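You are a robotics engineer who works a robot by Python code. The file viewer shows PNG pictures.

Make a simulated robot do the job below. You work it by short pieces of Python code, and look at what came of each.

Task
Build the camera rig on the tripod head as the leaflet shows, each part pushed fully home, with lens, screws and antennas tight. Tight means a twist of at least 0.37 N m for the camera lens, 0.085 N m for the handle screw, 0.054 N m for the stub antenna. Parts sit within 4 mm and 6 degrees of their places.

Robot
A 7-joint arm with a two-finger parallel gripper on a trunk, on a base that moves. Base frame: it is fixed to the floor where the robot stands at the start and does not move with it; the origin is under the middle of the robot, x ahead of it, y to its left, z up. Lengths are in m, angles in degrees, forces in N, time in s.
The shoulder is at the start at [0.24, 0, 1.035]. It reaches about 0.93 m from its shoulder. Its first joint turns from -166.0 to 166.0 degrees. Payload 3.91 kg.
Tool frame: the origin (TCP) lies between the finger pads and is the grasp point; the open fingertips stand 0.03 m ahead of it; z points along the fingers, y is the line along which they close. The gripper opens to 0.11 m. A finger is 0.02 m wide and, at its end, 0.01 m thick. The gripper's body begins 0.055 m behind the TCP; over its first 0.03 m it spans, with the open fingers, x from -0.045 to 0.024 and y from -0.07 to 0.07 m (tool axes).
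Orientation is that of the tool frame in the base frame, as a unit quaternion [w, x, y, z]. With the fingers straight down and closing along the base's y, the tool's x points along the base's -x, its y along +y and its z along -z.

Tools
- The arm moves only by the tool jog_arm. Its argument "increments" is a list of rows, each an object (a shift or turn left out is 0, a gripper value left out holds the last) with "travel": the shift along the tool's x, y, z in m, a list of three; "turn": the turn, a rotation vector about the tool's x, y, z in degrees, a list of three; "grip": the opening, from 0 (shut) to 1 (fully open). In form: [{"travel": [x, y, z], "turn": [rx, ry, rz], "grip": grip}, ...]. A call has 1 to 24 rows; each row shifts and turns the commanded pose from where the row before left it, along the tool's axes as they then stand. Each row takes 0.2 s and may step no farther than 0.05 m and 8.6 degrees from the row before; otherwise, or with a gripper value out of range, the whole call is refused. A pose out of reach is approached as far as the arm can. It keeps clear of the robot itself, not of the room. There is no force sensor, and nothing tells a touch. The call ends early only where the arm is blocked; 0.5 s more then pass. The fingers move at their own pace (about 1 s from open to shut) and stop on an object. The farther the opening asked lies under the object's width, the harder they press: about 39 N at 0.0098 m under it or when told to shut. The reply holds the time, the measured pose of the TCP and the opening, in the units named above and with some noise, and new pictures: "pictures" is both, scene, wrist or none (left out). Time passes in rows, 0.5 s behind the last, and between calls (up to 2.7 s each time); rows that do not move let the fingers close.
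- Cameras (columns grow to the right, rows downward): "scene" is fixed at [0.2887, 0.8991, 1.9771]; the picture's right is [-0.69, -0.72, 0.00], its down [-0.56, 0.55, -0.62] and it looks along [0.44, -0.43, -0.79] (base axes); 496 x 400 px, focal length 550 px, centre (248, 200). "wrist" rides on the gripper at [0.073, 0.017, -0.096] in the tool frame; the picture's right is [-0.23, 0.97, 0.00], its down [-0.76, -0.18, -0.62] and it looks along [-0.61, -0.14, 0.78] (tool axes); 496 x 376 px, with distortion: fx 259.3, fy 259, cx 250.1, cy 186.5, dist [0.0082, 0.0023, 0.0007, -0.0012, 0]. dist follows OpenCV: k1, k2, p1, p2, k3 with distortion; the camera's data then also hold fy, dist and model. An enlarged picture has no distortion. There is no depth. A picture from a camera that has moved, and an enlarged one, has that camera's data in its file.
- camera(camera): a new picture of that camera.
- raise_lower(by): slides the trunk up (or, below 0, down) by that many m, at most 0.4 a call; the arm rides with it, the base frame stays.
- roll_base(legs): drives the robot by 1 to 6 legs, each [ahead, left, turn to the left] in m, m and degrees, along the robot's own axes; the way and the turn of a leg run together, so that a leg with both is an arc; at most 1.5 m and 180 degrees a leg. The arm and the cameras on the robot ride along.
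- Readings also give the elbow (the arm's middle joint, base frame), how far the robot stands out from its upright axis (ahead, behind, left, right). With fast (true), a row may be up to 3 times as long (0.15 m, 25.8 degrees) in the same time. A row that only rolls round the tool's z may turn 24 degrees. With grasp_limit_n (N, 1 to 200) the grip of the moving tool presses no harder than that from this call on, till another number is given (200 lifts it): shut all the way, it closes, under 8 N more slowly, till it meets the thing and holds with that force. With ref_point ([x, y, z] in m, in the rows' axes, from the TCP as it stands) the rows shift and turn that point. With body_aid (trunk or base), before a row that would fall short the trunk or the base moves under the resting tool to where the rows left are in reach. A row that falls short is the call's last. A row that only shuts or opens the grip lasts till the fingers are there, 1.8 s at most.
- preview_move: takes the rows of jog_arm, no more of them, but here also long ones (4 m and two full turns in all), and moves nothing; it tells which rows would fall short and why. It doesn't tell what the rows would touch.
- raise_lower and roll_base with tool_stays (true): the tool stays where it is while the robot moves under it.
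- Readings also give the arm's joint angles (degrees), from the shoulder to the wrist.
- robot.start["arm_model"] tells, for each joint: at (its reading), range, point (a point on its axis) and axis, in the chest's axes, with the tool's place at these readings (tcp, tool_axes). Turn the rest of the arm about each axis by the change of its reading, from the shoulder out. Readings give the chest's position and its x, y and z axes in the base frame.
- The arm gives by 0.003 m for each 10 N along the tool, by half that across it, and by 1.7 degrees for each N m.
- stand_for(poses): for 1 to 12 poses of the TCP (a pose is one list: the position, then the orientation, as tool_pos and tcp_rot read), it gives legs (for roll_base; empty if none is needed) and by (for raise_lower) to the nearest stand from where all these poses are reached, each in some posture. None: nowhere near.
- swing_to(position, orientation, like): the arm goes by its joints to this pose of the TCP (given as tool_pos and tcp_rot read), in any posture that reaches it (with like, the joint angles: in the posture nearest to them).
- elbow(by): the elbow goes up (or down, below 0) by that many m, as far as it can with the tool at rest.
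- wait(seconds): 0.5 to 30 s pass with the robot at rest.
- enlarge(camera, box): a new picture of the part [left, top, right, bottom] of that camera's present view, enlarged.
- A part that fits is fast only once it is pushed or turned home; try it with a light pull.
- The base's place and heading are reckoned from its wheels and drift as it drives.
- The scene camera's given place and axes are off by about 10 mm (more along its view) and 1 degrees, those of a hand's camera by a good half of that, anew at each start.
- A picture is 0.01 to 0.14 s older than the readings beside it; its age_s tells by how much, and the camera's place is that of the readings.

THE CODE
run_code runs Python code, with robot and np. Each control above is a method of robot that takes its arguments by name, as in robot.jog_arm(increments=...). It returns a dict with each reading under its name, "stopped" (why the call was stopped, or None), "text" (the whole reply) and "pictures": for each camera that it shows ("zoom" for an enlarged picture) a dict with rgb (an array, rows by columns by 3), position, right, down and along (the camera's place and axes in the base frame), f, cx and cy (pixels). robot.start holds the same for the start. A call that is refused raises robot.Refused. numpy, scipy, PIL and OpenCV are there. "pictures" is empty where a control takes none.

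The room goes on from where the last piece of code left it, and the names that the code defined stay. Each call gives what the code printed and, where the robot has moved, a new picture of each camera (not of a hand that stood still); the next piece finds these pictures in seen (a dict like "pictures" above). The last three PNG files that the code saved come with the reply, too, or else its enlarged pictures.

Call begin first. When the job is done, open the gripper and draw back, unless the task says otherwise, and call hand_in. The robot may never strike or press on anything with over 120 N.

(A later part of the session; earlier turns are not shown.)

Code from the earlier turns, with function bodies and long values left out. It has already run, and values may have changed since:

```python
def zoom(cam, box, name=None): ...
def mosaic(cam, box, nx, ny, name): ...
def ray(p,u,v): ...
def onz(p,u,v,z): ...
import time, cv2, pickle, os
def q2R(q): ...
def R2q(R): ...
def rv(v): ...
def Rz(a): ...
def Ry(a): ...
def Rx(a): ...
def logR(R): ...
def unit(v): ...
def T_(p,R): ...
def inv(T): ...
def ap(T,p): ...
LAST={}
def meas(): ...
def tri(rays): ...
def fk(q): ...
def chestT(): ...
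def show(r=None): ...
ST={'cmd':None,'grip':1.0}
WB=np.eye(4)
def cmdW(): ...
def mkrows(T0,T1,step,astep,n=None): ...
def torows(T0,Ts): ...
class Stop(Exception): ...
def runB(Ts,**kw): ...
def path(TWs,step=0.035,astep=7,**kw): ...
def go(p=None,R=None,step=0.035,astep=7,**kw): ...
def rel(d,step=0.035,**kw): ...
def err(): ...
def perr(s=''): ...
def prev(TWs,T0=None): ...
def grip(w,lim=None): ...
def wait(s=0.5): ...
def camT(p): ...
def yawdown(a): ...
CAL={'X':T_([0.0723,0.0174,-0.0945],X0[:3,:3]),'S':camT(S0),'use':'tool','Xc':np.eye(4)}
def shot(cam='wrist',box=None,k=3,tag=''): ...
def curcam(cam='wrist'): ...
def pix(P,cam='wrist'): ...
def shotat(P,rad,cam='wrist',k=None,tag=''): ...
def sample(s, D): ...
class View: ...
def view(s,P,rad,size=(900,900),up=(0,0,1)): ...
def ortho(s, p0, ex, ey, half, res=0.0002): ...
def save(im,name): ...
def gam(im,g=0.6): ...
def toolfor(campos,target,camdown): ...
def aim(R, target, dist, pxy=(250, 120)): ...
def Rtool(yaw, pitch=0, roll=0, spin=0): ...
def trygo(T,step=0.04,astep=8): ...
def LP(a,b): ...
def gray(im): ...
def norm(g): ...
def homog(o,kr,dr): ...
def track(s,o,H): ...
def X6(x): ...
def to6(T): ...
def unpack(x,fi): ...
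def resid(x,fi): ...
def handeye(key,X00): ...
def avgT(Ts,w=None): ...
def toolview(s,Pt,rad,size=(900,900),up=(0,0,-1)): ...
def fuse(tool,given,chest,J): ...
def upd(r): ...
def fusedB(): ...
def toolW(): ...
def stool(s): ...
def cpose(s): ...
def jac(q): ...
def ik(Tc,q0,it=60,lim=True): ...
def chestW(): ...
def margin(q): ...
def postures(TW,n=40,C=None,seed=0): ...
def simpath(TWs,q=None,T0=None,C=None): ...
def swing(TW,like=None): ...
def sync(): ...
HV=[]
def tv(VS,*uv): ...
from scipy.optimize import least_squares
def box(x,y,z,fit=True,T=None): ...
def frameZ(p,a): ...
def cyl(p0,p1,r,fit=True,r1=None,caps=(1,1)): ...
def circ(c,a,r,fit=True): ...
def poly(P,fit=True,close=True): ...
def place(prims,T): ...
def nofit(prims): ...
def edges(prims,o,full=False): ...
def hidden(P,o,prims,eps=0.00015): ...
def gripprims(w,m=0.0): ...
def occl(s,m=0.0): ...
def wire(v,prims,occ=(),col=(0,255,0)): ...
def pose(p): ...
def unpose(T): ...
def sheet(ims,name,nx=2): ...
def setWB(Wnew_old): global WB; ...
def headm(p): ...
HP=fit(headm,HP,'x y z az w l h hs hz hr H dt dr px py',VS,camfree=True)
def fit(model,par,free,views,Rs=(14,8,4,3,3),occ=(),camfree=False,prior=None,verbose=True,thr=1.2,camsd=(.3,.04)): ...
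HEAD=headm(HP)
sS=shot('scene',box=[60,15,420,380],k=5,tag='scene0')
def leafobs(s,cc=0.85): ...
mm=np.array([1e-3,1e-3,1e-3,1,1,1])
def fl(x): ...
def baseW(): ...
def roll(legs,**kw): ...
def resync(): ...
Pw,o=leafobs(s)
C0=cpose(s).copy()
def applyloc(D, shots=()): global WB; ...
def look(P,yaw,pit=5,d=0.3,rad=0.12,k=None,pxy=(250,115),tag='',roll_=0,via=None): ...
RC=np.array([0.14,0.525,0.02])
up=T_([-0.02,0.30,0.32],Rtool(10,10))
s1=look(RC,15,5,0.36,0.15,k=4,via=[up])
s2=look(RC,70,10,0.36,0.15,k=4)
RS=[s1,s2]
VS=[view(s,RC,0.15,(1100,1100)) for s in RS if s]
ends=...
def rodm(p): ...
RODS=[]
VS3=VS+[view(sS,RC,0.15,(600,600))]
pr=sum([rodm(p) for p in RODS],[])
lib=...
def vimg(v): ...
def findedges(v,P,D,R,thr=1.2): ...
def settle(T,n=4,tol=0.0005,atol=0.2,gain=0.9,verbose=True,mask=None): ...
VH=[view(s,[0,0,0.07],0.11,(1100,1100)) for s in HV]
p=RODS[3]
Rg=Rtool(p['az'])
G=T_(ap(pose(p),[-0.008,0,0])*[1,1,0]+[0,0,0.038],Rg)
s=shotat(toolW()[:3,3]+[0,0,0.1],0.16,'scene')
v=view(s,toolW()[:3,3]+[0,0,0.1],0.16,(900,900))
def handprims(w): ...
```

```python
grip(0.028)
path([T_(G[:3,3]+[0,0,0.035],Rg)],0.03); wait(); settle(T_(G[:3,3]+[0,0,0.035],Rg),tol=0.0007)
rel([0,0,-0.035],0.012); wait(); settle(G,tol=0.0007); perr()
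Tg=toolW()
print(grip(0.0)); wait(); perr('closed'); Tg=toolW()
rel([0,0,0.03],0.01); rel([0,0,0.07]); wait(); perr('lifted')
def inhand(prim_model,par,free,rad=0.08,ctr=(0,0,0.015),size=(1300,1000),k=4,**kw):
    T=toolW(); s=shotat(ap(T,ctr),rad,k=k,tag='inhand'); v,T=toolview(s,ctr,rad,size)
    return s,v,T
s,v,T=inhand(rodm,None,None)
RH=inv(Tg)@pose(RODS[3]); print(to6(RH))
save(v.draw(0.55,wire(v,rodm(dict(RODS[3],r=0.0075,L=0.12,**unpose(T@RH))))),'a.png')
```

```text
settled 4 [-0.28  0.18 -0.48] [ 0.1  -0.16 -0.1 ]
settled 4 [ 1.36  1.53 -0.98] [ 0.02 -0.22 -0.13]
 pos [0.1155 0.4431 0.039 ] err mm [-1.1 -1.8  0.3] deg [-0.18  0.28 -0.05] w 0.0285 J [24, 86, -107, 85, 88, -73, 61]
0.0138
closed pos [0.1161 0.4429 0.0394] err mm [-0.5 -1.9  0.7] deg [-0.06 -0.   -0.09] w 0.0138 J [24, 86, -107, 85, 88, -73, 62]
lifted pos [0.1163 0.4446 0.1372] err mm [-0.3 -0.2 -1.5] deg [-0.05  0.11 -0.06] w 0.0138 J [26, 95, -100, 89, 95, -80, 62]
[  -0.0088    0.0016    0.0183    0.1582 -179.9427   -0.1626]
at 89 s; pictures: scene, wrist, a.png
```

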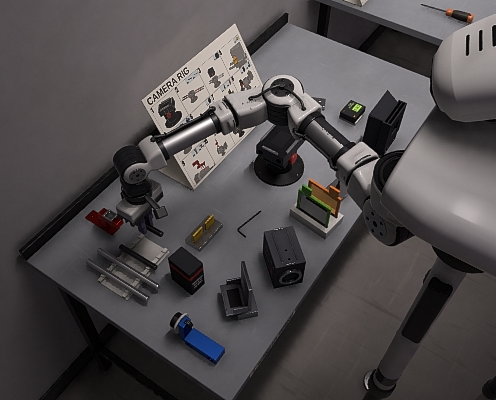

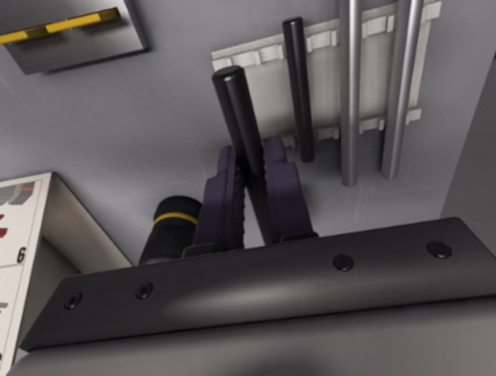

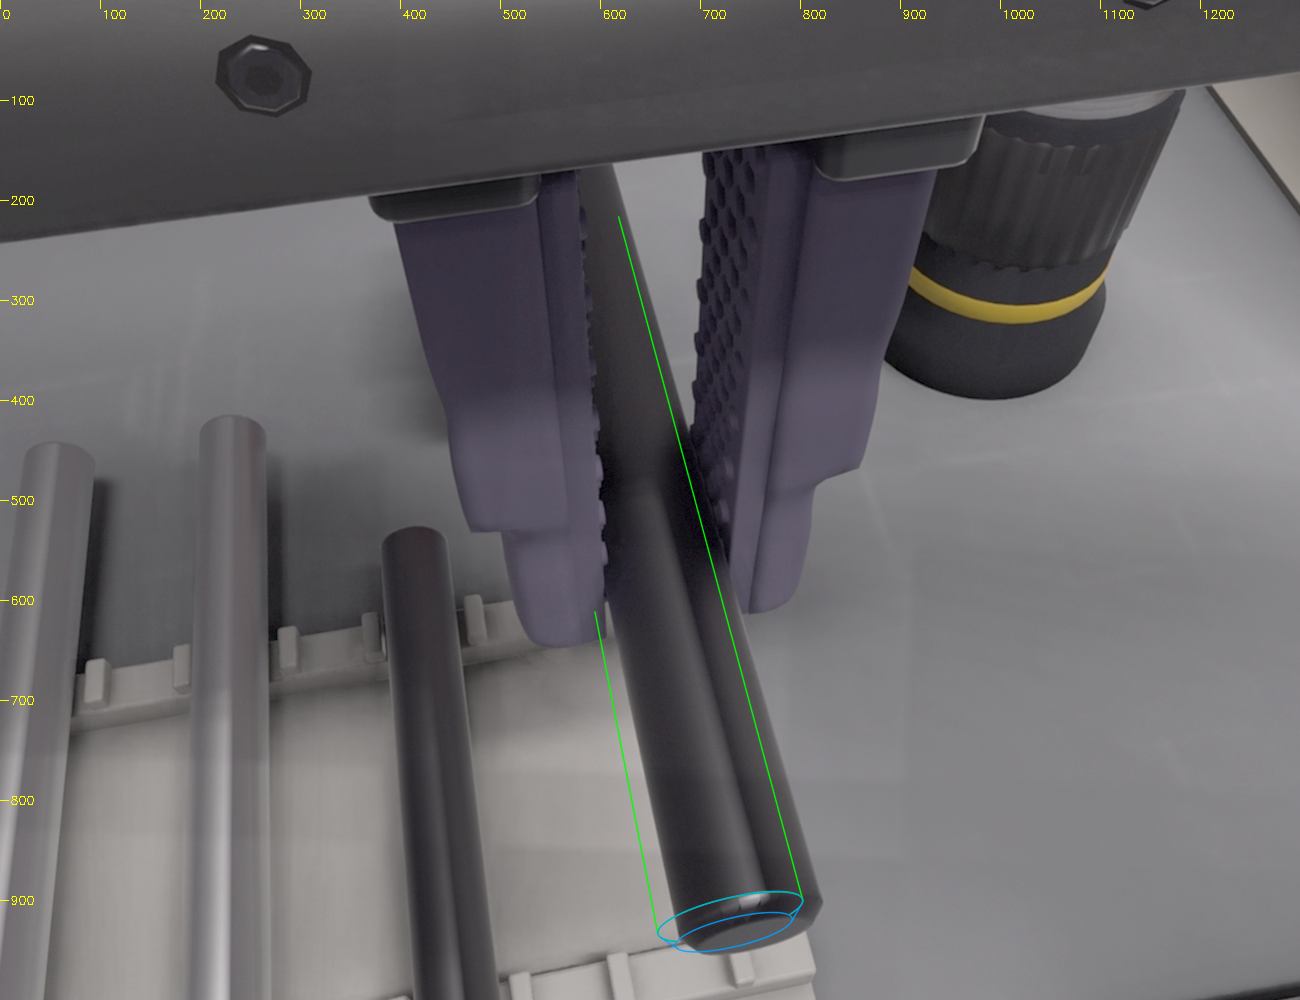

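```python
def heldm(model,T):
    return lambda p: place(model(p),T)
RH[1,3]=0
p=dict(RODS[3],r=0.0075,L=0.12,**unpose(T@RH))
p=fit(rodm,p,'x y z az r',[v],Rs=(14,8,4,3),prior={'z':0.3}); print(to6(inv(T)@pose(p)))
Rin=Rtool(-90)
Tpre=T_([0.03,0.06+0.069+0.03,0.099+0.0183],Rin)
P1=[T_([0.10,0.42,0.20],Rtool(0)),T_([0.02,0.2,0.20],Rin),T_(Tpre[:3,3]+[0,0.01,0.03],Rin)]
print(simpath(P1+[Tpre]),prev(P1+[Tpre]))
path(P1); wait(); perr()
path([Tpre],0.01); 
for i in range(3): wait(); perr()
for ax in (0,2,1):
    for d in [1,1,1,-1,-1,-1,-1,1]:
        dv=np.zeros(3); dv[ax]=d*0.001; rel(dv); M=toolW(); print(ax,((cmdW()[:3,3]-Tpre[:3,3])*1000).round(1),((M[:3,3]-Tpre[:3,3])*1000).round(1),logR(M[:3,:3]@Rin.T).round(2),LAST['trunk travel left (down, up)'])
```

```text
fit n [36] med px 0.25 x=125.05(0.10) y=444.79(0.10) z=118.87(0.30) az=1.32(0.11) r=7.45(0.06)
[  -0.0087   -0.        0.0183   -0.3402 -179.9421   -0.1633]
[(array([ 31., 100., -96.,  95., 100., -84.,  63.]), 24, array([-0.09,  0.12,  0.44])), (array([ 66., 107., -97., 116., 103., -76., 137.]), 17, array([-0.24, -0.03,  0.48])), (array([  67.,  103., -103.,  113.,   98.,  -73.,  133.]), 19, array([-0.25, -0.04,  0.45])), (array([  67.,  101., -106.,  112.,   94.,  -71.,  133.]), 23, array([-0.25, -0.05,  0.44]))] every row is in reach
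 pos [0.0314 0.1681 0.1494] err mm [ 1.4 -0.9  2.1] deg [-0.2   0.01  0.2 ] w 0.0138 J [67, 102, -104, 113, 96, -73, 134]
 pos [0.0322 0.1576 0.117 ] err mm [ 2.2 -1.4 -0.3] deg [-0.17  0.05  0.17] w 0.0138 J [67, 100, -106, 111, 93, -71, 133]
 pos [0.0322 0.1574 0.1171] err mm [ 2.2 -1.6 -0.2] deg [-0.2   0.04  0.17] w 0.0138 J [67, 100, -106, 111, 93, -71, 133]
 pos [0.0322 0.1574 0.1171] err mm [ 2.2 -1.6 -0.2] deg [-0.22  0.08  0.17] w 0.0138 J [67, 100, -106, 111, 93, -71, 133]
0 [ 1.  0. -0.] [ 4.1 -1.3  1.3] [-0.19  0.06  0.15] [-0.65, 0.032]
0 [ 2.  0. -0.] [ 4.1 -1.1  1.3] [-0.16  0.02  0.18] [-0.65, 0.032]
0 [ 3.  0. -0.] [ 4.1 -1.1  1.3] [-0.19  0.05  0.17] [-0.65, 0.032]
0 [ 2.  0. -0.] [ 3.6 -0.5  0.9] [-0.18  0.04  0.23] [-0.65, 0.032]
0 [ 1.  0. -0.] [ 1.3 -0.1  0.2] [-0.16  0.04  0.18] [-0.65, 0.032]
0 [ 0.  0. -0.] [-0.1 -0.  -0.1] [-0.15  0.04  0.18] [-0.65, 0.032]
0 [-1.  0. -0.] [-1.3 -0.1 -1. ] [-0.2   0.05  0.17] [-0.65, 0.032]
0 [ 0.  0. -0.] [ 0.   0.2 -0.1] [-0.15  0.04  0.23] [-0.65, 0.032]
2 [0. 0. 1.] [-0.8  0.1  1.4] [-0.19  0.03  0.22] [-0.65, 0.032]
2 [0. 0. 2.] [-0.   0.6  1.6] [-0.15  0.04  0.19] [-0.65, 0.032]
2 [0. 0. 3.] [-0.5 -1.   2.7] [-0.18  0.04  0.21] [-0.65, 0.032]
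2 [0. 0. 2.] [ 1.1 -0.3  0.9] [-0.15  0.04  0.22] [-0.65, 0.032]
2 [0. 0. 1.] [ 1.3 -0.4 -0.5] [-0.18  0.04  0.17] [-0.65, 0.032]
2 [ 0.  0. -0.] [ 1.  -0.  -0.7] [-0.19  0.03  0.18] [-0.65, 0.032]
2 [ 0.  0. -1.] [ 0.1 -0.6 -1.6] [-0.24  0.07  0.16] [-0.65, 0.032]
2 [ 0.  0. -0.] [ 0.9 -0.3 -0.9] [-0.17  0.05  0.22] [-0.65, 0.032]
1 [ 0.  1. -0.] [ 0.3  0.1 -0.5] [-0.18  0.01  0.16] [-0.65, 0.032]
1 [ 0.  2. -0.] [-0.2  1.8 -1. ] [-0.22  0.06  0.15] [-0.65, 0.032]
1 [ 0.  3. -0.] [-0.3  1.7 -0.9] [-0.19  0.02  0.18] [-0.65, 0.032]
1 [ 0.  2. -0.] [-0.2  1.8  0. ] [-0.11  0.03  0.21] [-0.65, 0.032]
1 [ 0.  1. -0.] [ 0.  -0.  -0.3] [-0.17  0.04  0.18] [-0.65, 0.032]
1 [ 0.  0. -0.] [ 0.3 -2.  -1.2] [-0.21  0.03  0.19] [-0.65, 0.032]
1 [ 0. -1. -0.] [ 0.3 -1.9 -1.2] [-0.21  0.02  0.19] [-0.65, 0.032]
1 [ 0.  0. -0.] [ 0.3 -1.9 -1.2] [-0.21  0.02  0.19] [-0.65, 0.032]
at 107 s; pictures: scene, wrist
```

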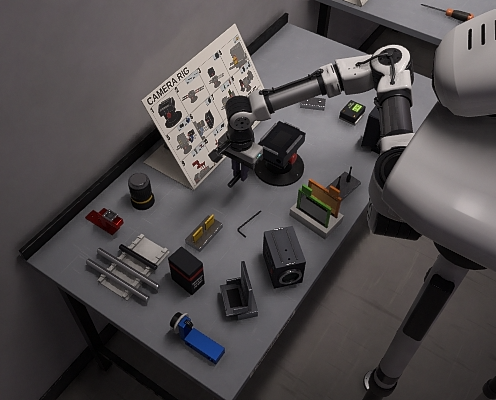

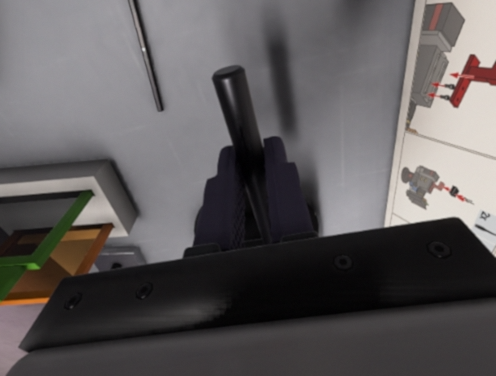

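```python
def leafpose(s):
    global Pw,o,C0
    Pw,o=leafobs(s); C0=cpose(s).copy()
    so=least_squares(fl,np.zeros(6),loss='soft_l1',f_scale=0.5); return C0@X6(so.x*mm)@inv(CAL['X']),len(Pw)
def truth(lbl):
    s=shot('wrist',box=[400,0,496,200],k=3.5); M=toolW(); Tt,n=leafpose(s)
    f_=lambda T:((T[:3,3]-Tpre[:3,3])*1000).round(1)
    print(lbl,'cmd',f_(cmdW()),'fused',f_(M),'true',f_(Tt),'tool',f_(WB@meas()),n,logR(Tt[:3,:3]@M[:3,:3].T).round(2))
def wiggle(amps=(3,2,1.3,0.8),axes=None,hold=1):
    C=ST['cmd'].copy(); Ts=[]
    dirs=np.array([[1,1,1],[-1,-1,1],[1,-1,-1],[-1,1,-1]])/np.sqrt(3) if axes is None else np.array(axes)
    for a in amps:
        for d in dirs:
            for h in range(hold): Ts.append(T_(C[:3,3]+WB[:3,:3].T@d*a*1e-3,C[:3,:3]))
    runB(Ts+[C])
truth('now')
for d in ([0.01,0,0],[0,0.01,0],[0,0,0.01],[-0.01,0,0],[0,0,-0.01]):
    rel(d); rel(-np.array(d)); truth('from %s'%d)
    wiggle(); truth('   wiggled')
```

```text
now cmd [ 0.  0. -0.] fused [ 0.3 -1.9 -1.2] true [ 1.4 -0.7 -1.5] tool [ 0.4 -2.1 -1.3] 20 [-0.41  0.13 -0.38]
from [0.01, 0, 0] cmd [ 0.  0. -0.] fused [-0.7 -0.9 -0.6] true [ 0.3 -0.7 -0.6] tool [-1.1 -0.8 -0.3] 20 [-0.45 -0.01 -0.34]
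   wiggled cmd [ 0.  0. -0.] fused [ 1.  -0.1  0.4] true [ 1.8  0.5 -0.3] tool [1.  0.5 0.1] 20 [-0.44  0.1  -0.32]
from [0, 0.01, 0] cmd [ 0.  0. -0.] fused [-0.4 -1.3  0.4] true [ 0.2 -0.5 -0.6] tool [-1.1 -1.4  0.8] 20 [-0.4   0.05 -0.34]
   wiggled cmd [ 0.  0. -0.] fused [ 0.8 -1.7 -0.8] true [ 2.1 -0.4 -1.7] tool [ 0.6 -0.3 -0.8] 20 [-0.48  0.11 -0.38]
from [0, 0, 0.01] cmd [ 0.  0. -0.] fused [ 0.5 -2.1 -1.6] true [ 2.  -0.7 -1.8] tool [ 0.4 -1.4 -1.9] 19 [-0.47  0.12 -0.36]
   wiggled cmd [ 0.  0. -0.] fused [-0.3 -0.7 -1.1] true [ 1.5 -0.2 -1.9] tool [ 0.2 -0.8 -0.7] 20 [-0.51  0.08 -0.45]
from [-0.01, 0, 0] cmd [ 0.  0. -0.] fused [-0.1  1.3 -0.9] true [ 1.8  1.  -1.8] tool [-0.9  2.5 -0.8] 20 [-0.54  0.12 -0.43]
   wiggled cmd [ 0.  0. -0.] fused [ 0.7 -0.6 -0.1] true [ 1.9  0.1 -1.1] tool [ 0.2 -0.4 -0.6] 19 [-0.45  0.19 -0.41]
from [0, 0, -0.01] cmd [ 0.  0. -0.] fused [ 1.  -1.8 -0.5] true [ 1.6 -1.7 -0.5] tool [ 0.8 -1.1 -0.6] 20 [-0.33  0.02 -0.29]
   wiggled cmd [ 0.  0. -0.] fused [ 0.  -0.8  0.7] true [ 1.4 -0.2 -0.8] tool [ 0.1 -0.4  0.5] 21 [-0.5   0.05 -0.45]
at 132 s; pictures: scene, wrist, 534_zoom.png, 537_zoom.png, 538_zoom.png
```

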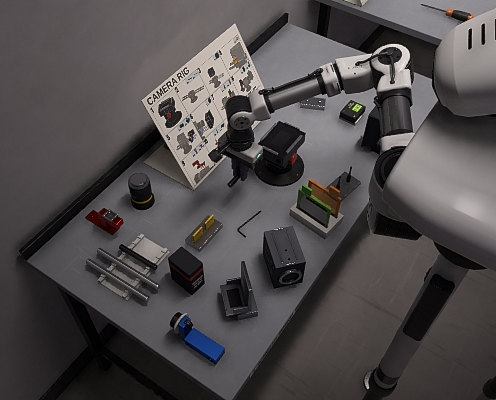

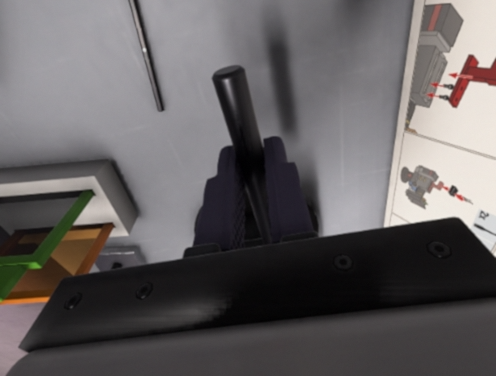

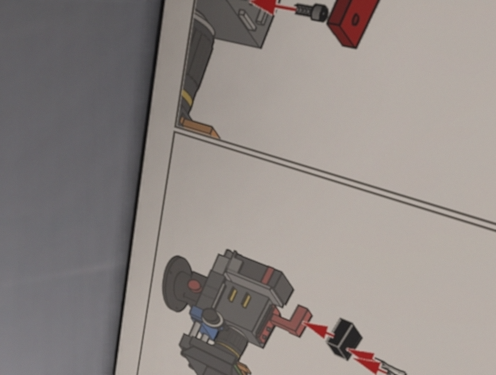

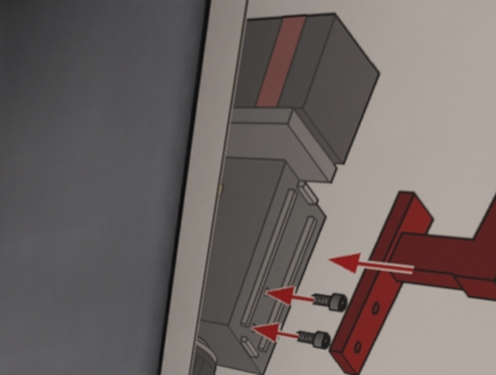

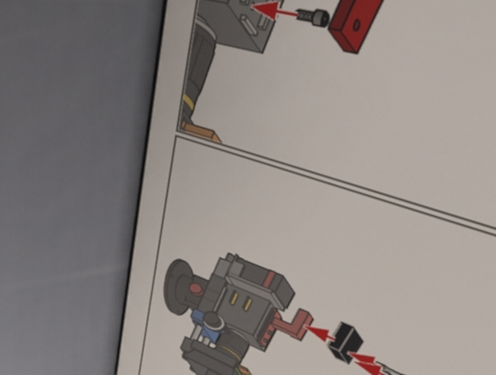

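```python
RH=T_([-0.0087,0,0.0185],Ry(180))
def rodtarget(hx,sy,gap,RH,L):
    # tool pose that puts the rod's inner end 'gap' in front of the face
    Rr=Rz(-90*sy); c=np.array([hx,sy*(0.06+gap+L/2),0.099])
    return T_(c,Rr)@inv(RH)
Tt=rodtarget(0.03,1,0.004,RH,0.12); print(Tt)
path([Tt],0.008); wait(); settle(Tt,n=3,tol=0.0008,gain=0.6)
def scenelook(P,rad=0.05,size=600,tag=''):
    s=shotat(np.array(P,float),rad,'scene',k=6,tag=tag); return view(s,np.array(P,float),rad,(size,size))
v=scenelook([0.02,0.075,0.105],0.065,900)
p=dict(r=0.0075,L=0.12,**unpose(toolW()@RH)); print(p)
save(v.draw(0.45,wire(v,rodm(p)+HEAD,place(handprims(0.014),toolW()))),'a.png'); save(v.draw(0.45),'b.png')
```

```text
[[-0.      1.     -0.      0.03  ]
 [ 1.      0.      0.      0.1327]
 [ 0.      0.     -1.      0.1175]
 [ 0.      0.      0.      1.    ]]
settled 3 [-0.49 -0.26  0.56] [-0.22 -0.33 -0.2 ]
{'r': 0.0075, 'L': 0.12, 'x': np.float64(0.030407885728594725), 'y': np.float64(0.12432751711193442), 'z': np.float64(0.09841119887419918), 'az': np.float64(-89.8016412693833), 'ay': np.float64(0.22463509547661883), 'ax': np.float64(-0.333121581444725)}
at 136 s; pictures: scene, wrist, a.png, b.png
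```

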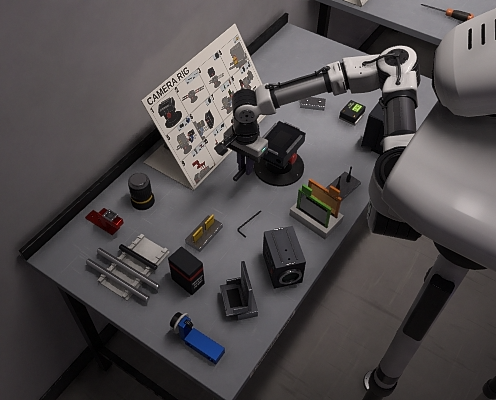

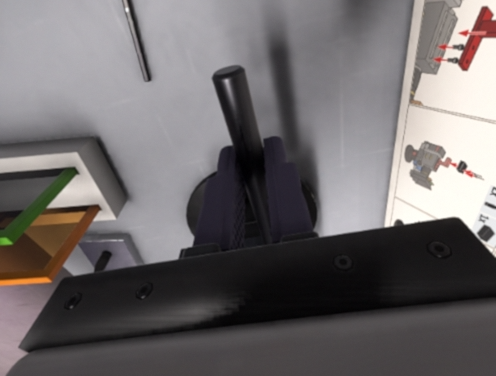

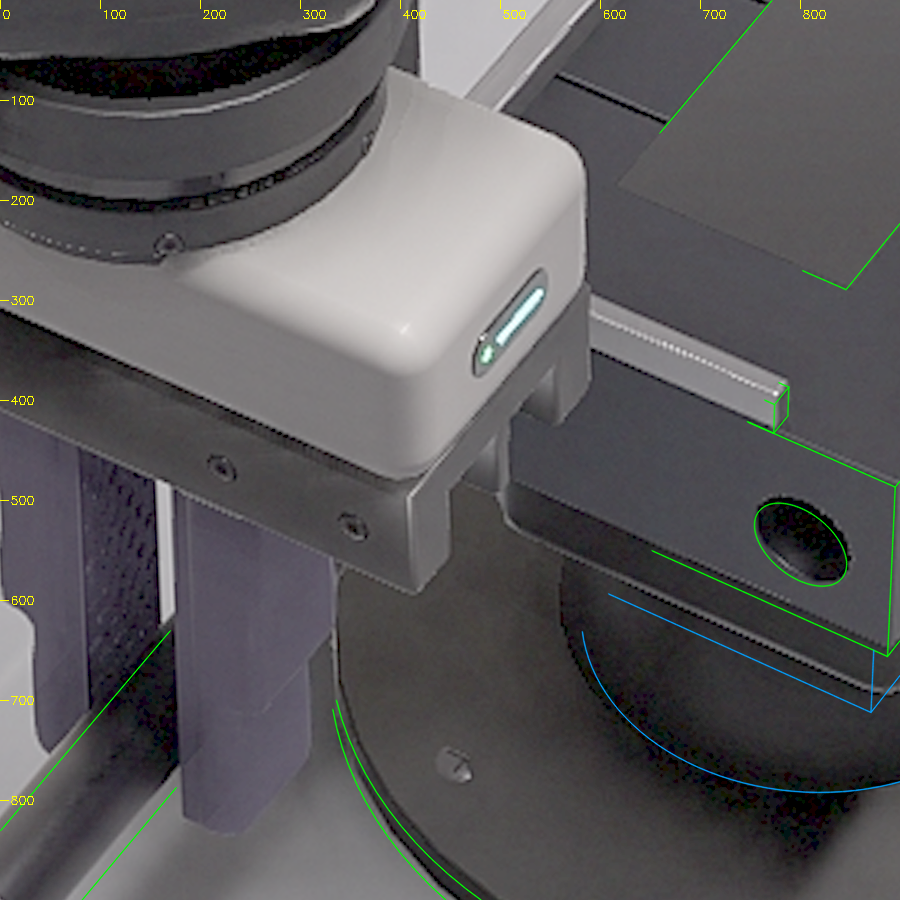

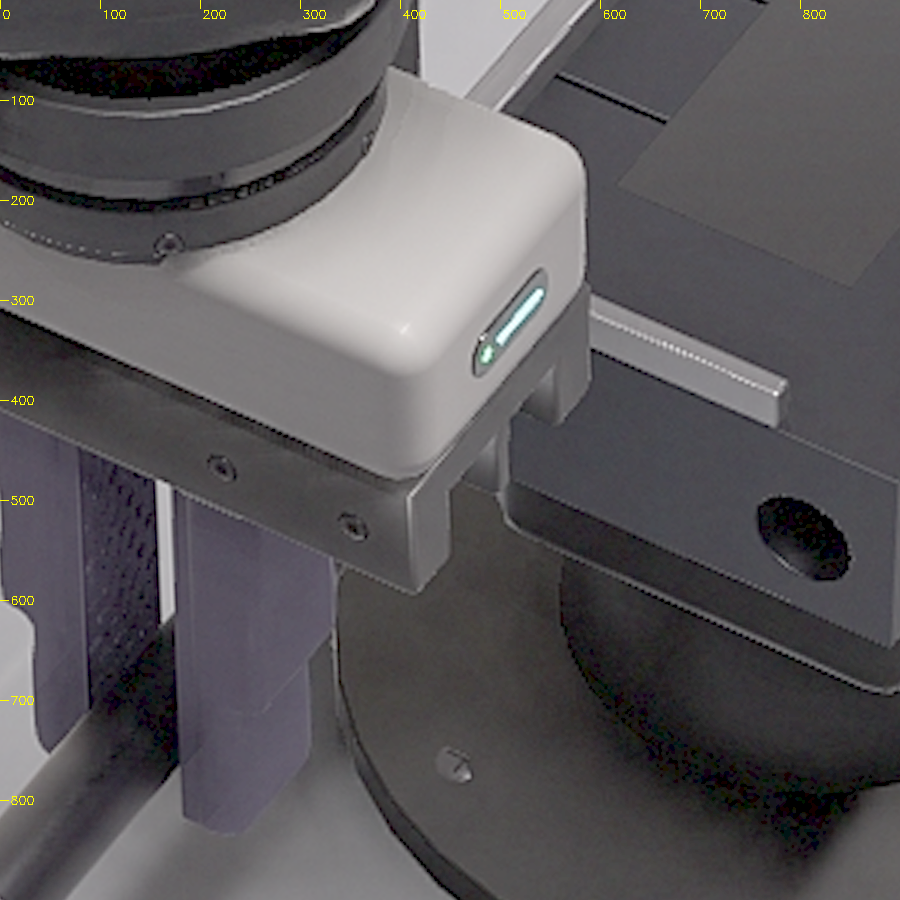

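```python
def push(d,dist,step=0.003,maxlag=0.004,quiet=False,ref=None):
    d=unit(d); C0_=cmdW(); M0=toolW(); e0=(M0[:3,3]-C0_[:3,3])@d if ref is None else ref; n=max(1,int(round(dist/step)))
    for i in range(1,n+1):
        path([T_(C0_[:3,3]+d*dist*i/n,C0_[:3,:3])],0.004); M=toolW(); e=M[:3,3]-cmdW()[:3,3]; lag=-(e@d-e0)
        if not quiet: print('  cmd %.1f'%(dist*i/n*1000),'at',(M[:3,3]*1000).round(1),'err',(e*1000).round(1),'rot',logR(M[:3,:3]@C0_[:3,:3].T).round(2),'w',LAST['gripper_width'])
        if lag>maxlag: print('  resistance, lag %.1f'%(lag*1000)); return False
    return True
push([0,-1,0],0.018,0.003,0.0035)
```

```text
cmd 3.0 at [ 29.8 129.6 117. ] err [ 0.  -1.3 -0.4] rot [0.07 0.17 0.24] w 0.0138
  cmd 6.0 at [ 29.5 126.4 117.1] err [-0.3 -1.5 -0.4] rot [0.2  0.18 0.25] w 0.0138
  cmd 9.0 at [ 29.6 123.7 118. ] err [-0.2 -1.3  0.5] rot [0.06 0.2  0.14] w 0.0138
  cmd 12.0 at [ 29.8 120.5 117.3] err [-0.1 -1.4 -0.2] rot [0.03 0.21 0.19] w 0.0138
  cmd 15.0 at [ 30.5 117.7 117.6] err [ 0.7 -1.2  0.1] rot [0.04 0.17 0.13] w 0.0138
  cmd 18.0 at [ 30.3 115.5 117.6] err [ 0.5 -0.4  0.2] rot [0.12 0.25 0.03] w 0.0138
at 139 s; pictures: scene, wrist
```

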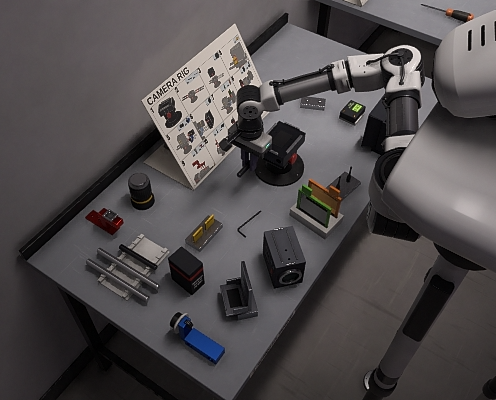

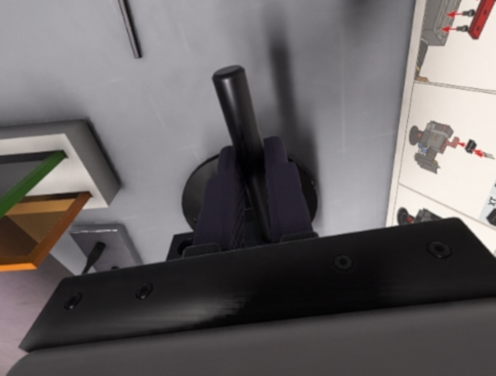

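```python
push([0,-1,0],0.039,0.003,0.004)
def rodinhand(RH,L,free='x',show_=True):
    T=toolW(); s=shotat(ap(T,[0.02,0,0.018]),0.05,k=4); v,T=toolview(s,[0.02,0,0.018],0.06,(900,900))
    m=lambda p: place(rodm(p),T)
    p=fit(m,dict(r=0.0075,L=L,**unpose(RH)),free,[v],Rs=(30,14,8,4,3))
    if show_: save(v.draw(0.5,wire(v,m(p))),'a.png')
    return pose(p)
RH2=rodinhand(RH,0.12); print(ap(toolW()@RH2,[[-0.06,0,0],[0.06,0,0]]))
```

```text
cmd 3.0 at [ 30.1 112.  117.4] err [ 0.2 -0.9 -0.1] rot [0.11 0.25 0.09] w 0.0138
  cmd 6.0 at [ 30.7 109.9 118.1] err [ 0.9 -0.   0.6] rot [ 0.22  0.37 -0.08] w 0.0138
  cmd 9.0 at [ 29.6 106.  117.5] err [-0.2 -1.   0. ] rot [0.11 0.24 0.07] w 0.0138
  cmd 12.0 at [ 29.3 102.4 118. ] err [-0.5 -1.5  0.5] rot [0.11 0.2  0.2 ] w 0.0138
  cmd 15.0 at [ 29.8 100.4 117.7] err [-0.  -0.5  0.3] rot [0.16 0.24 0.15] w 0.0138
  cmd 18.0 at [ 29.9  97.2 117.2] err [ 0.1 -0.7 -0.2] rot [0.19 0.3  0.15] w 0.0138
  cmd 21.0 at [ 30.2  94.  117.3] err [ 0.4 -0.9 -0.1] rot [-0.08  0.16  0.16] w 0.0138
  cmd 24.0 at [ 28.8  90.9 117.3] err [-1.  -1.  -0.2] rot [0.01 0.22 0.27] w 0.0138
  cmd 27.0 at [ 29.2  87.7 118.1] err [-0.6 -1.3  0.7] rot [0.03 0.19 0.26] w 0.0138
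  cmd 30.0 at [ 30.   85.  117.7] err [ 0.2 -0.9  0.3] rot [0.13 0.21 0.19] w 0.0138
  cmd 33.0 at [ 29.2  83.3 117.6] err [-0.6  0.4  0.1] rot [0.16 0.18 0.24] w 0.0138
  cmd 36.0 at [ 29.5  83.7 117.7] err [-0.3  3.7  0.2] rot [0.19 0.2  0.16] w 0.0138
  resistance, lag 4.2
fit n [38] med px 0.94 x=-7.99(0.07)
[[0.0293 0.1358 0.0995]
 [0.0296 0.0158 0.0988]]
at 146 s; pictures: scene, wrist, a.png
```

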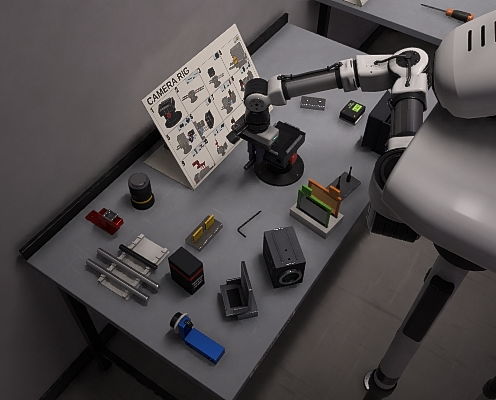

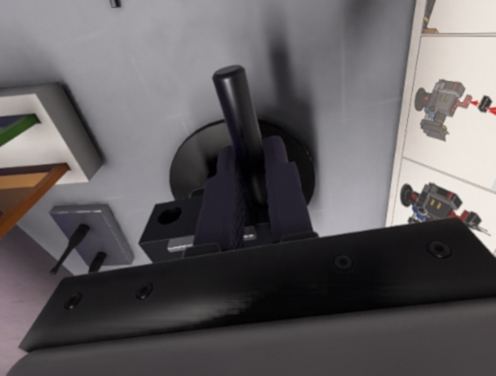

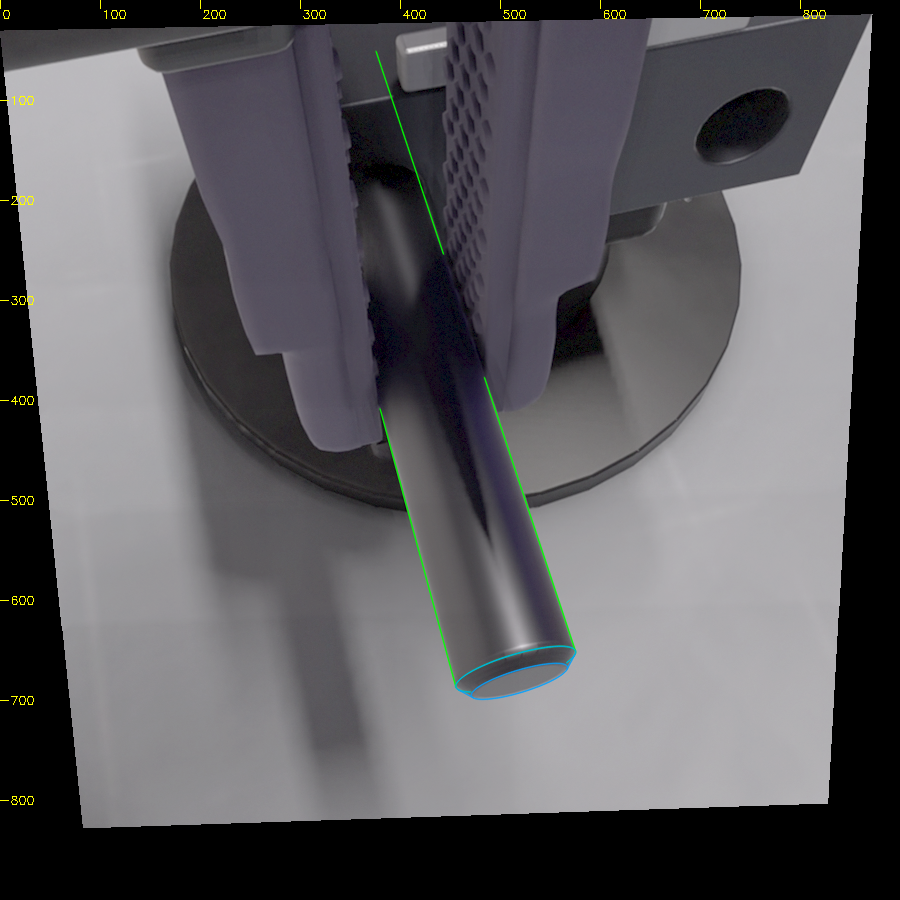

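```python
push([0,-1,0],0.002,0.002,0.01)
push([0,1,0],0.005,0.005,0.1)
push([0,1,0],0.004,0.001,0.1)
```

```text
cmd 2.0 at [ 29.6  83.4 117.7] err [-0.2  5.5  0.2] rot [0.35 0.22 0.29] w 0.0138
  cmd 5.0 at [ 29.6  83.4 117.7] err [-0.2  0.5  0.2] rot [0.36 0.16 0.29] w 0.0138
  cmd 1.0 at [ 29.5  83.3 117.6] err [-0.4 -0.6  0.1] rot [0.31 0.18 0.31] w 0.0138
  cmd 2.0 at [ 29.6  83.6 117.6] err [-0.2 -1.4  0.1] rot [0.26 0.16 0.29] w 0.0138
  cmd 3.0 at [ 29.9  83.5 118.1] err [ 0.  -2.4  0.6] rot [ 0.12 -0.03  0.2 ] w 0.0138
  cmd 4.0 at [ 29.9  83.5 118. ] err [ 0.1 -3.4  0.6] rot [ 0.02 -0.02  0.15] w 0.0138
at 149 s; pictures: scene, wrist
```

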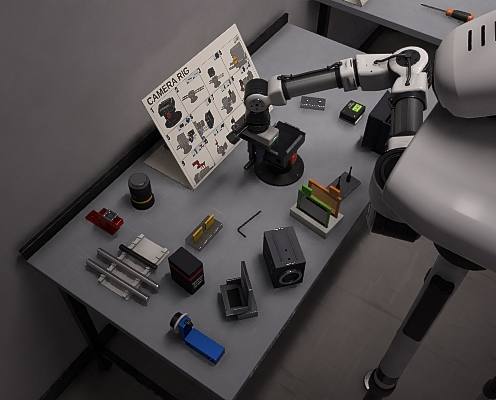

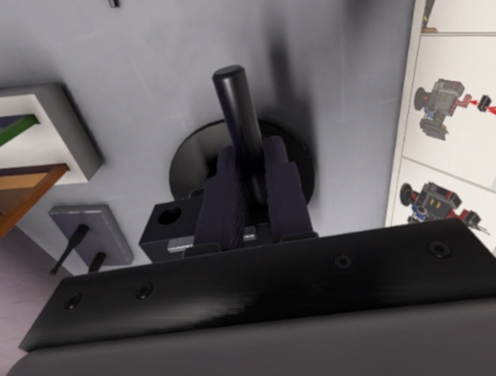

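```python
push([0,-1,0],0.007,0.007,0.1,True); push([0,1,0],0.003,0.003,0.1)
grip(0.03); rel([0,0,0.04],0.015); rel([0,0.02,0.05])
def pickrod(p,off):
    Rg=Rtool(p['az']); G=T_(ap(pose(p),[off,0,0])*[1,1,0]+[0,0,0.038],Rg)
    grip(0.028)
    path([T_([0.10,0.40,0.22],Rtool(0)),T_(G[:3,3]+[0,0,0.10],Rg),T_(G[:3,3]+[0,0,0.035],Rg)],0.04,8); wait(); perr('above')
    e=settle(T_(G[:3,3]+[0,0,0.035],Rg),n=1,tol=0.0012,gain=0.6)
    rel([0,0,-0.035],0.012); perr('down')
    w=grip(0.0); wait(); Tg=toolW(); perr('closed')
    assert 0.012<w<0.016
    rel([0,0,0.03],0.01); rel([0,0,0.08])
    RH=T_([(inv(Tg)@pose(p))[0,3],0,Tg[2,3]-0.0205],Ry(180))
    return RH
RH=pickrod(RODS[2],-0.008); print(RH[:3,3])
RH2=rodinhand(RH,0.12,'x y z ay az'); print(to6(RH2))
```

```text
cmd 3.0 at [ 29.7  83.1 117.8] err [-0.2  0.2  0.3] rot [0.11 0.04 0.14] w 0.0138
above pos [0.1165 0.4859 0.0718] err mm [ 0.3  1.2 -1.2] deg [-0.1   0.13  0.12] w 0.0276 J [18, 89, -105, 83, 91, -75, 64]
settled 1 [ 0.19 -0.03  1.06] [ 0.09 -0.13 -0.1 ]
down pos [0.1155 0.4836 0.0391] err mm [-0.6 -0.4  0.4] deg [-0.17  0.2   0.23] w 0.0276 J [18, 87, -108, 82, 90, -72, 64]
closed pos [0.1152 0.4837 0.0393] err mm [-0.8 -0.3  0.6] deg [-0.17  0.2   0.25] w 0.0136 J [18, 87, -108, 82, 90, -72, 64]
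[-0.009   0.      0.0188]
fit n [43] med px 0.43 x=-8.85(0.28) y=-0.70(0.29) z=21.48(1.57) ay=-3.48(0.94) az=180.78(0.23)
[  -0.0089   -0.0007    0.0215    1.194  -176.5169    0.0363]
at 164 s; pictures: scene, wrist, a.png
```

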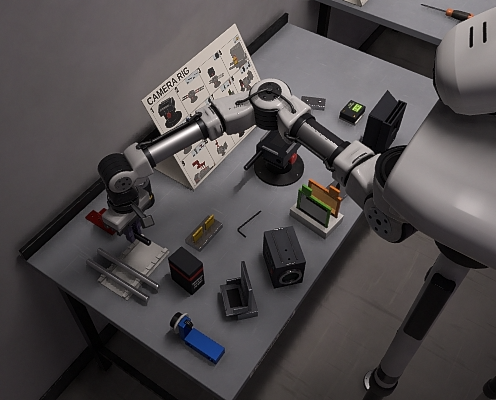

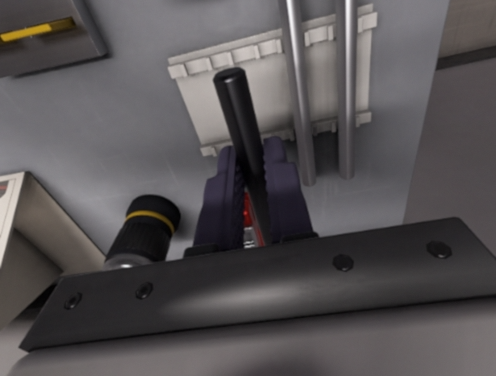

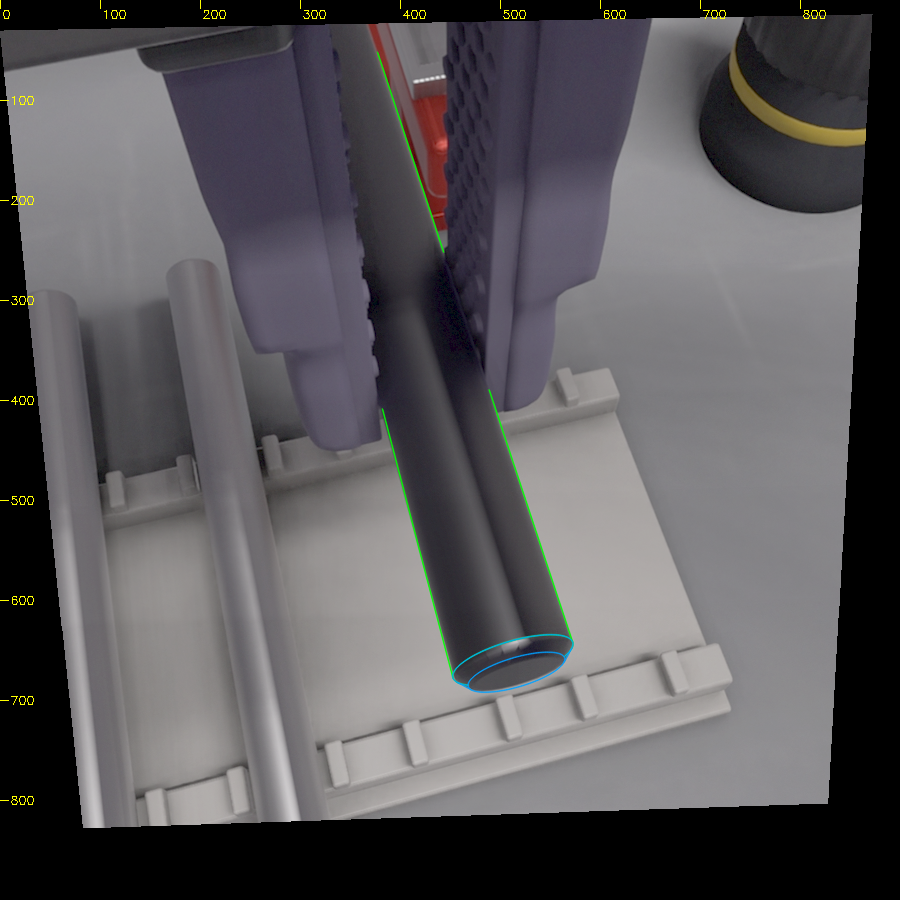

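```python
def insertrod(hx,sy,RH,L,via):
    Tt=rodtarget(hx,sy,0.004,RH,L)
    P1=list(via)+[T_(Tt[:3,3]+[0,sy*0.025,0.08],Tt[:3,:3]),T_(Tt[:3,3]+[0,sy*0.015,0.0],Tt[:3,:3])]
    t=prev(P1+[Tt]); assert t.startswith('every'),t
    path(P1,0.035,8); wait(); path([Tt],0.008); wait(); settle(Tt,n=3,tol=0.0008,atol=0.4,gain=0.6)
    return push([0,-sy,0],0.016,0.004,0.0035)
def homerod(sy):
    ok=push([0,-sy,0],0.042,0.003,0.0045,True); perr('end'); 
    C=cmdW(); M=toolW(); lag=-sy*(C[1,3]-M[1,3])
    return M,lag
ok=insertrod(-0.03,1,RH,0.12,[T_([0.10,0.42,0.20],Rtool(0))])
if ok:
    M,lag=homerod(1); RH2=rodinhand(RH,0.12); print(lag,ap(toolW()@RH2,[[-0.06,0,0],[0.06,0,0]]))
```

```text
settled 3 [-1.34 -0.35  0.02] [ 0.05 -0.29  0.28]
  cmd 4.0 at [-29.9 128.6 117.6] err [ 0.6 -2.1 -0. ] rot [-0.04  0.17 -0.16] w 0.0136
  cmd 8.0 at [-30.4 125.6 118. ] err [ 0.2 -1.2  0.3] rot [-0.04  0.26 -0.18] w 0.0136
  cmd 12.0 at [-30.1 120.7 117.4] err [ 0.5 -2.  -0.2] rot [-0.14  0.32 -0.07] w 0.0136
  cmd 16.0 at [-29.9 116.9 117.8] err [ 0.7 -1.8  0.2] rot [-0.08  0.29 -0.14] w 0.0136
  resistance, lag 5.5
end pos [-0.0304  0.0834  0.118 ] err mm [0.2 3.7 0.4] deg [0.22 0.19 0.11] w 0.0136 J [82, 101, -107, 118, 93, -70, 124]
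fit n [39] med px 0.77 x=-8.88(0.08)
0.003659630127477817 [[-0.0305  0.1346  0.0995]
 [-0.0305  0.0146  0.099 ]]
at 181 s; pictures: scene, wrist, a.png
```

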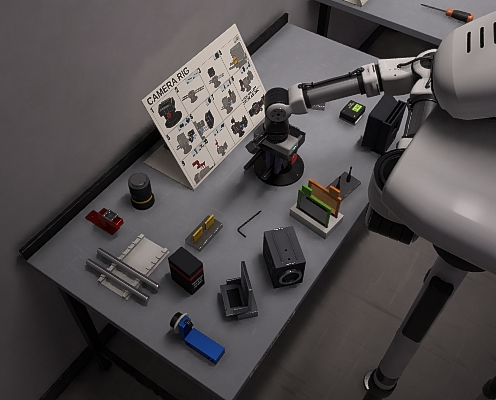

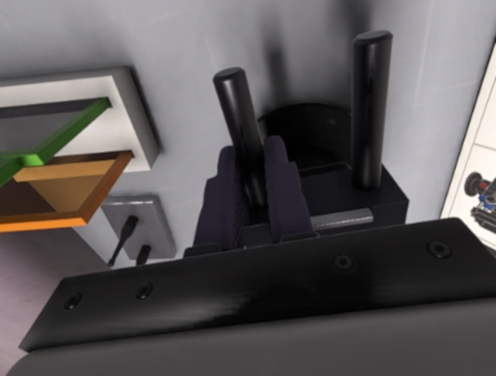

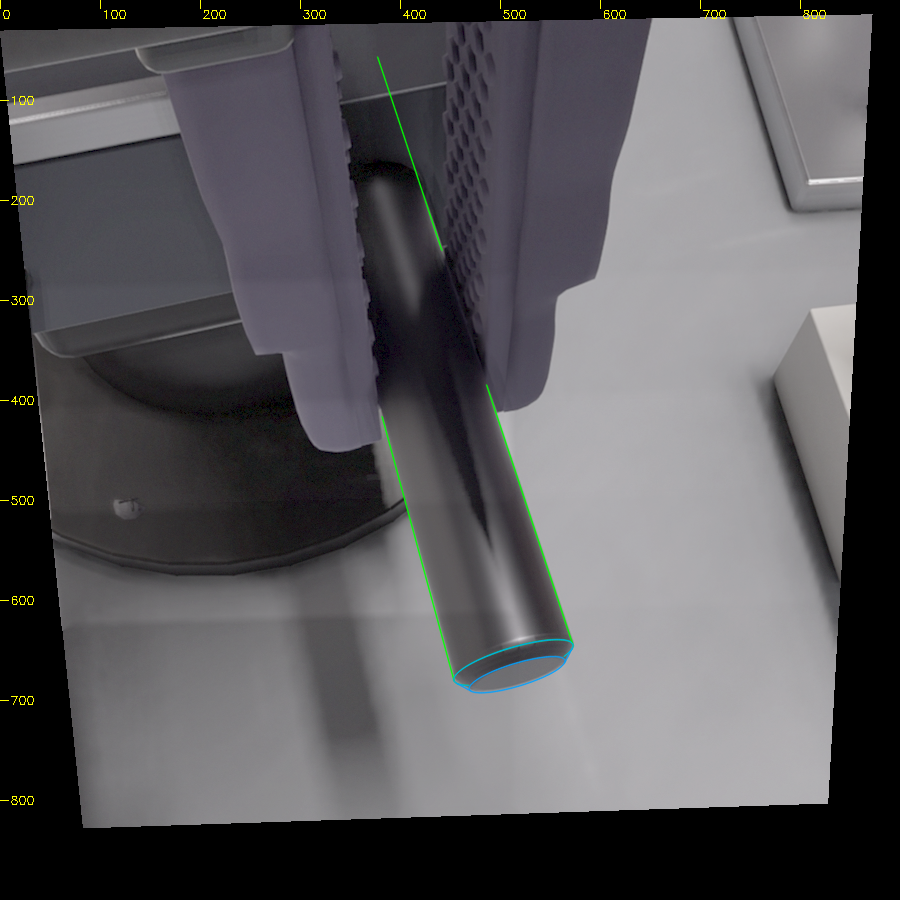

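```python
def pulltest(d,press=0.005,pull=0.003):
    # d: direction in which the part goes home
    d=unit(d); M0=toolW()[:3,3].copy()
    def setlag(l):
        C=cmdW(); path([T_(C[:3,3]+d*((M0-C[:3,3])@d+l),C[:3,:3])],0.004); return (toolW()[:3,3]-M0)@d*1000
    a=setlag(press); b=setlag(-pull); c=setlag(press*0.7); e=setlag(0)
    print('pulltest: pressed %.1f pulled %.1f pressed %.1f rest %.1f'%(a,b,c,e)); return a-b<1.3
assert pulltest([0,-1,0])
grip(0.03); rel([0,0,0.04],0.015); rel([0,0.02,0.06])
RH=pickrod(RODS[1],0.0235); print(RH[:3,3])
T=toolW(); v=scenelook(T[:3,3]+[0,0,0.0],0.13,900); p=dict(r=0.0075,L=0.2,**unpose(T@RH)); save(v.draw(0.5,wire(v,rodm(p),place(handprims(0.014),T))),'a.png')
```

```text
pulltest: pressed -0.2 pulled -0.2 pressed -0.3 rest -0.3
above pos [0.1495 0.5266 0.0717] err mm [ 2.3  1.  -1.3] deg [ 0.1   0.13 -0.07] w 0.0279 J [10, 86, -103, 69, 92, -76, 59]
settled 1 [-0.05  0.1   0.31] [-0.16 -0.17  0.11]
down pos [0.1469 0.5234 0.0387] err mm [ 1.  -1.5 -0. ] deg [ 0.18  0.31 -0.12] w 0.0279 J [9, 85, -106, 68, 91, -74, 59]
closed pos [0.1466 0.524  0.0385] err mm [ 0.8 -0.9 -0.3] deg [-0.22 -0.03 -0.09] w 0.0136 J [9, 85, -106, 68, 91, -74, 59]
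[0.0229 0.     0.018 ]
at 196 s; pictures: scene, wrist, a.png
```

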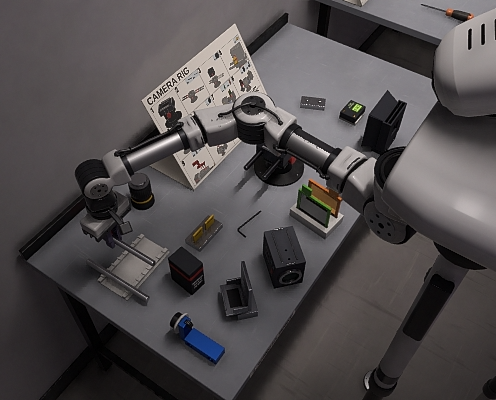

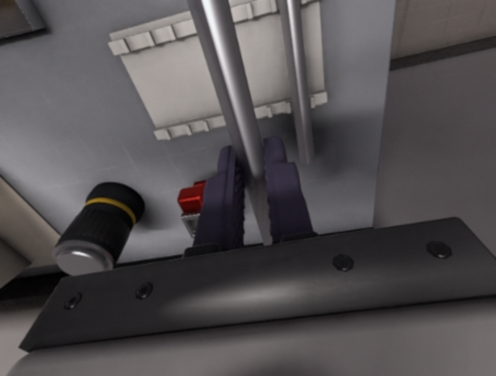

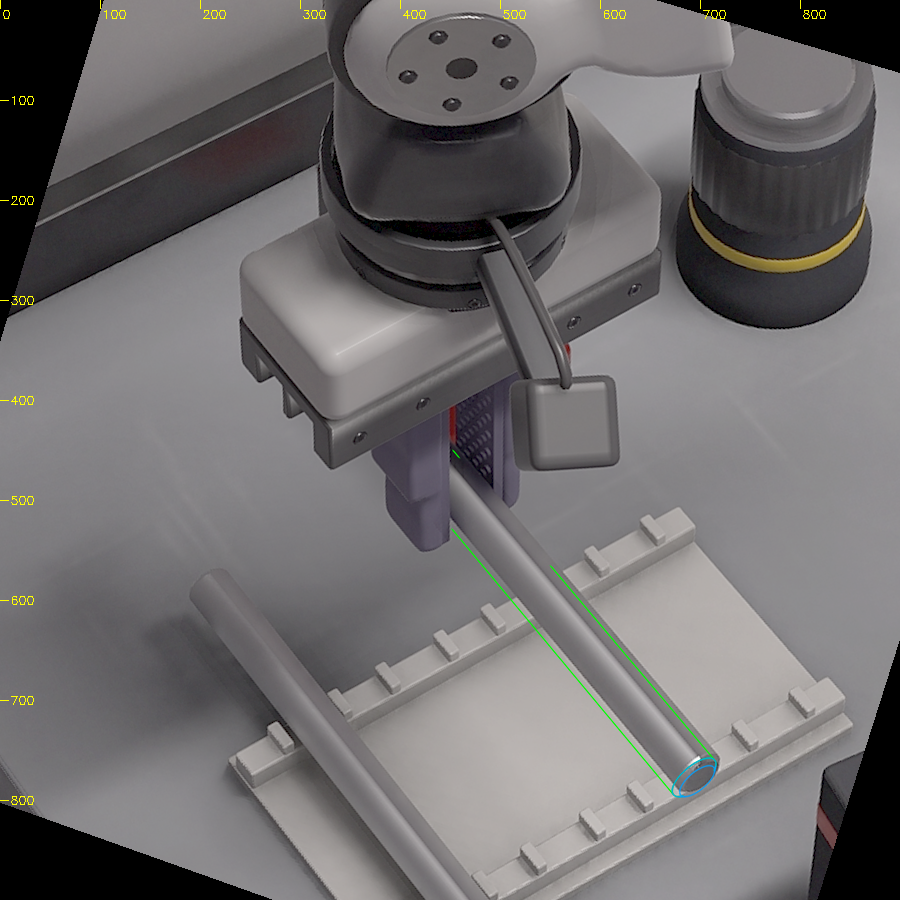

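```python
via=[T_([0.08,0.42,0.24],Rtool(0)),T_([0.02,0.1,0.24],Rtool(45))]
print(simpath(via+[rodtarget(0.03,-1,0.004,RH,0.2)]))
ok=insertrod(0.03,-1,RH,0.2,via)
if ok:
    M,lag=homerod(-1); print(lag,ap(toolW()@RH,[[-0.1,0,0],[0.1,0,0]]))
v=scenelook([0.02,-0.16,0.1],0.13,900); p=dict(r=0.0075,L=0.2,**unpose(toolW()@RH)); save(v.draw(0.5,wire(v,rodm(p))),'a.png')
```

```text
[(array([ 33., 102., -92.,  99., 102., -86.,  66.]), 22, array([-0.1 ,  0.11,  0.46])), (array([ 77.,  98., -87., 110.,  99., -90., -11.]), 22, array([-0.3 , -0.07,  0.44])), (array([ 81.,  87., -96.,  77.,  89., -83., -94.]), 26, array([-0.32, -0.08,  0.37]))]
settled 2 [0.35 0.16 0.58] [-0.15  0.09 -0.28]
  cmd 4.0 at [  29.2 -137.5  117.8] err [ 0.  -1.  -1.2] rot [ 0.07 -0.03  0.25] w 0.0136
  cmd 8.0 at [  29.2 -132.   117.3] err [-0.   0.6 -1.7] rot [ 0.12 -0.    0.33] w 0.0136
  cmd 12.0 at [  28.9 -130.7  118.4] err [-0.3 -2.2 -0.7] rot [ 0.09 -0.02  0.39] w 0.0136
  cmd 16.0 at [  30.3 -125.9  116.8] err [ 1.1 -1.4 -2.2] rot [0.05 0.   0.36] w 0.0136
  resistance, lag 4.8
end pos [ 0.0291 -0.0917  0.117 ] err mm [-0.2 -6.2 -2. ] deg [-0.1  -0.09  0.02] w 0.0136 J [82, 84, -94, 86, 84, -86, -86]
0.006207706350917663 [[ 0.0291 -0.2147  0.0992]
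 [ 0.0291 -0.0147  0.0989]]
at 216 s; pictures: scene, wrist, a.png
```

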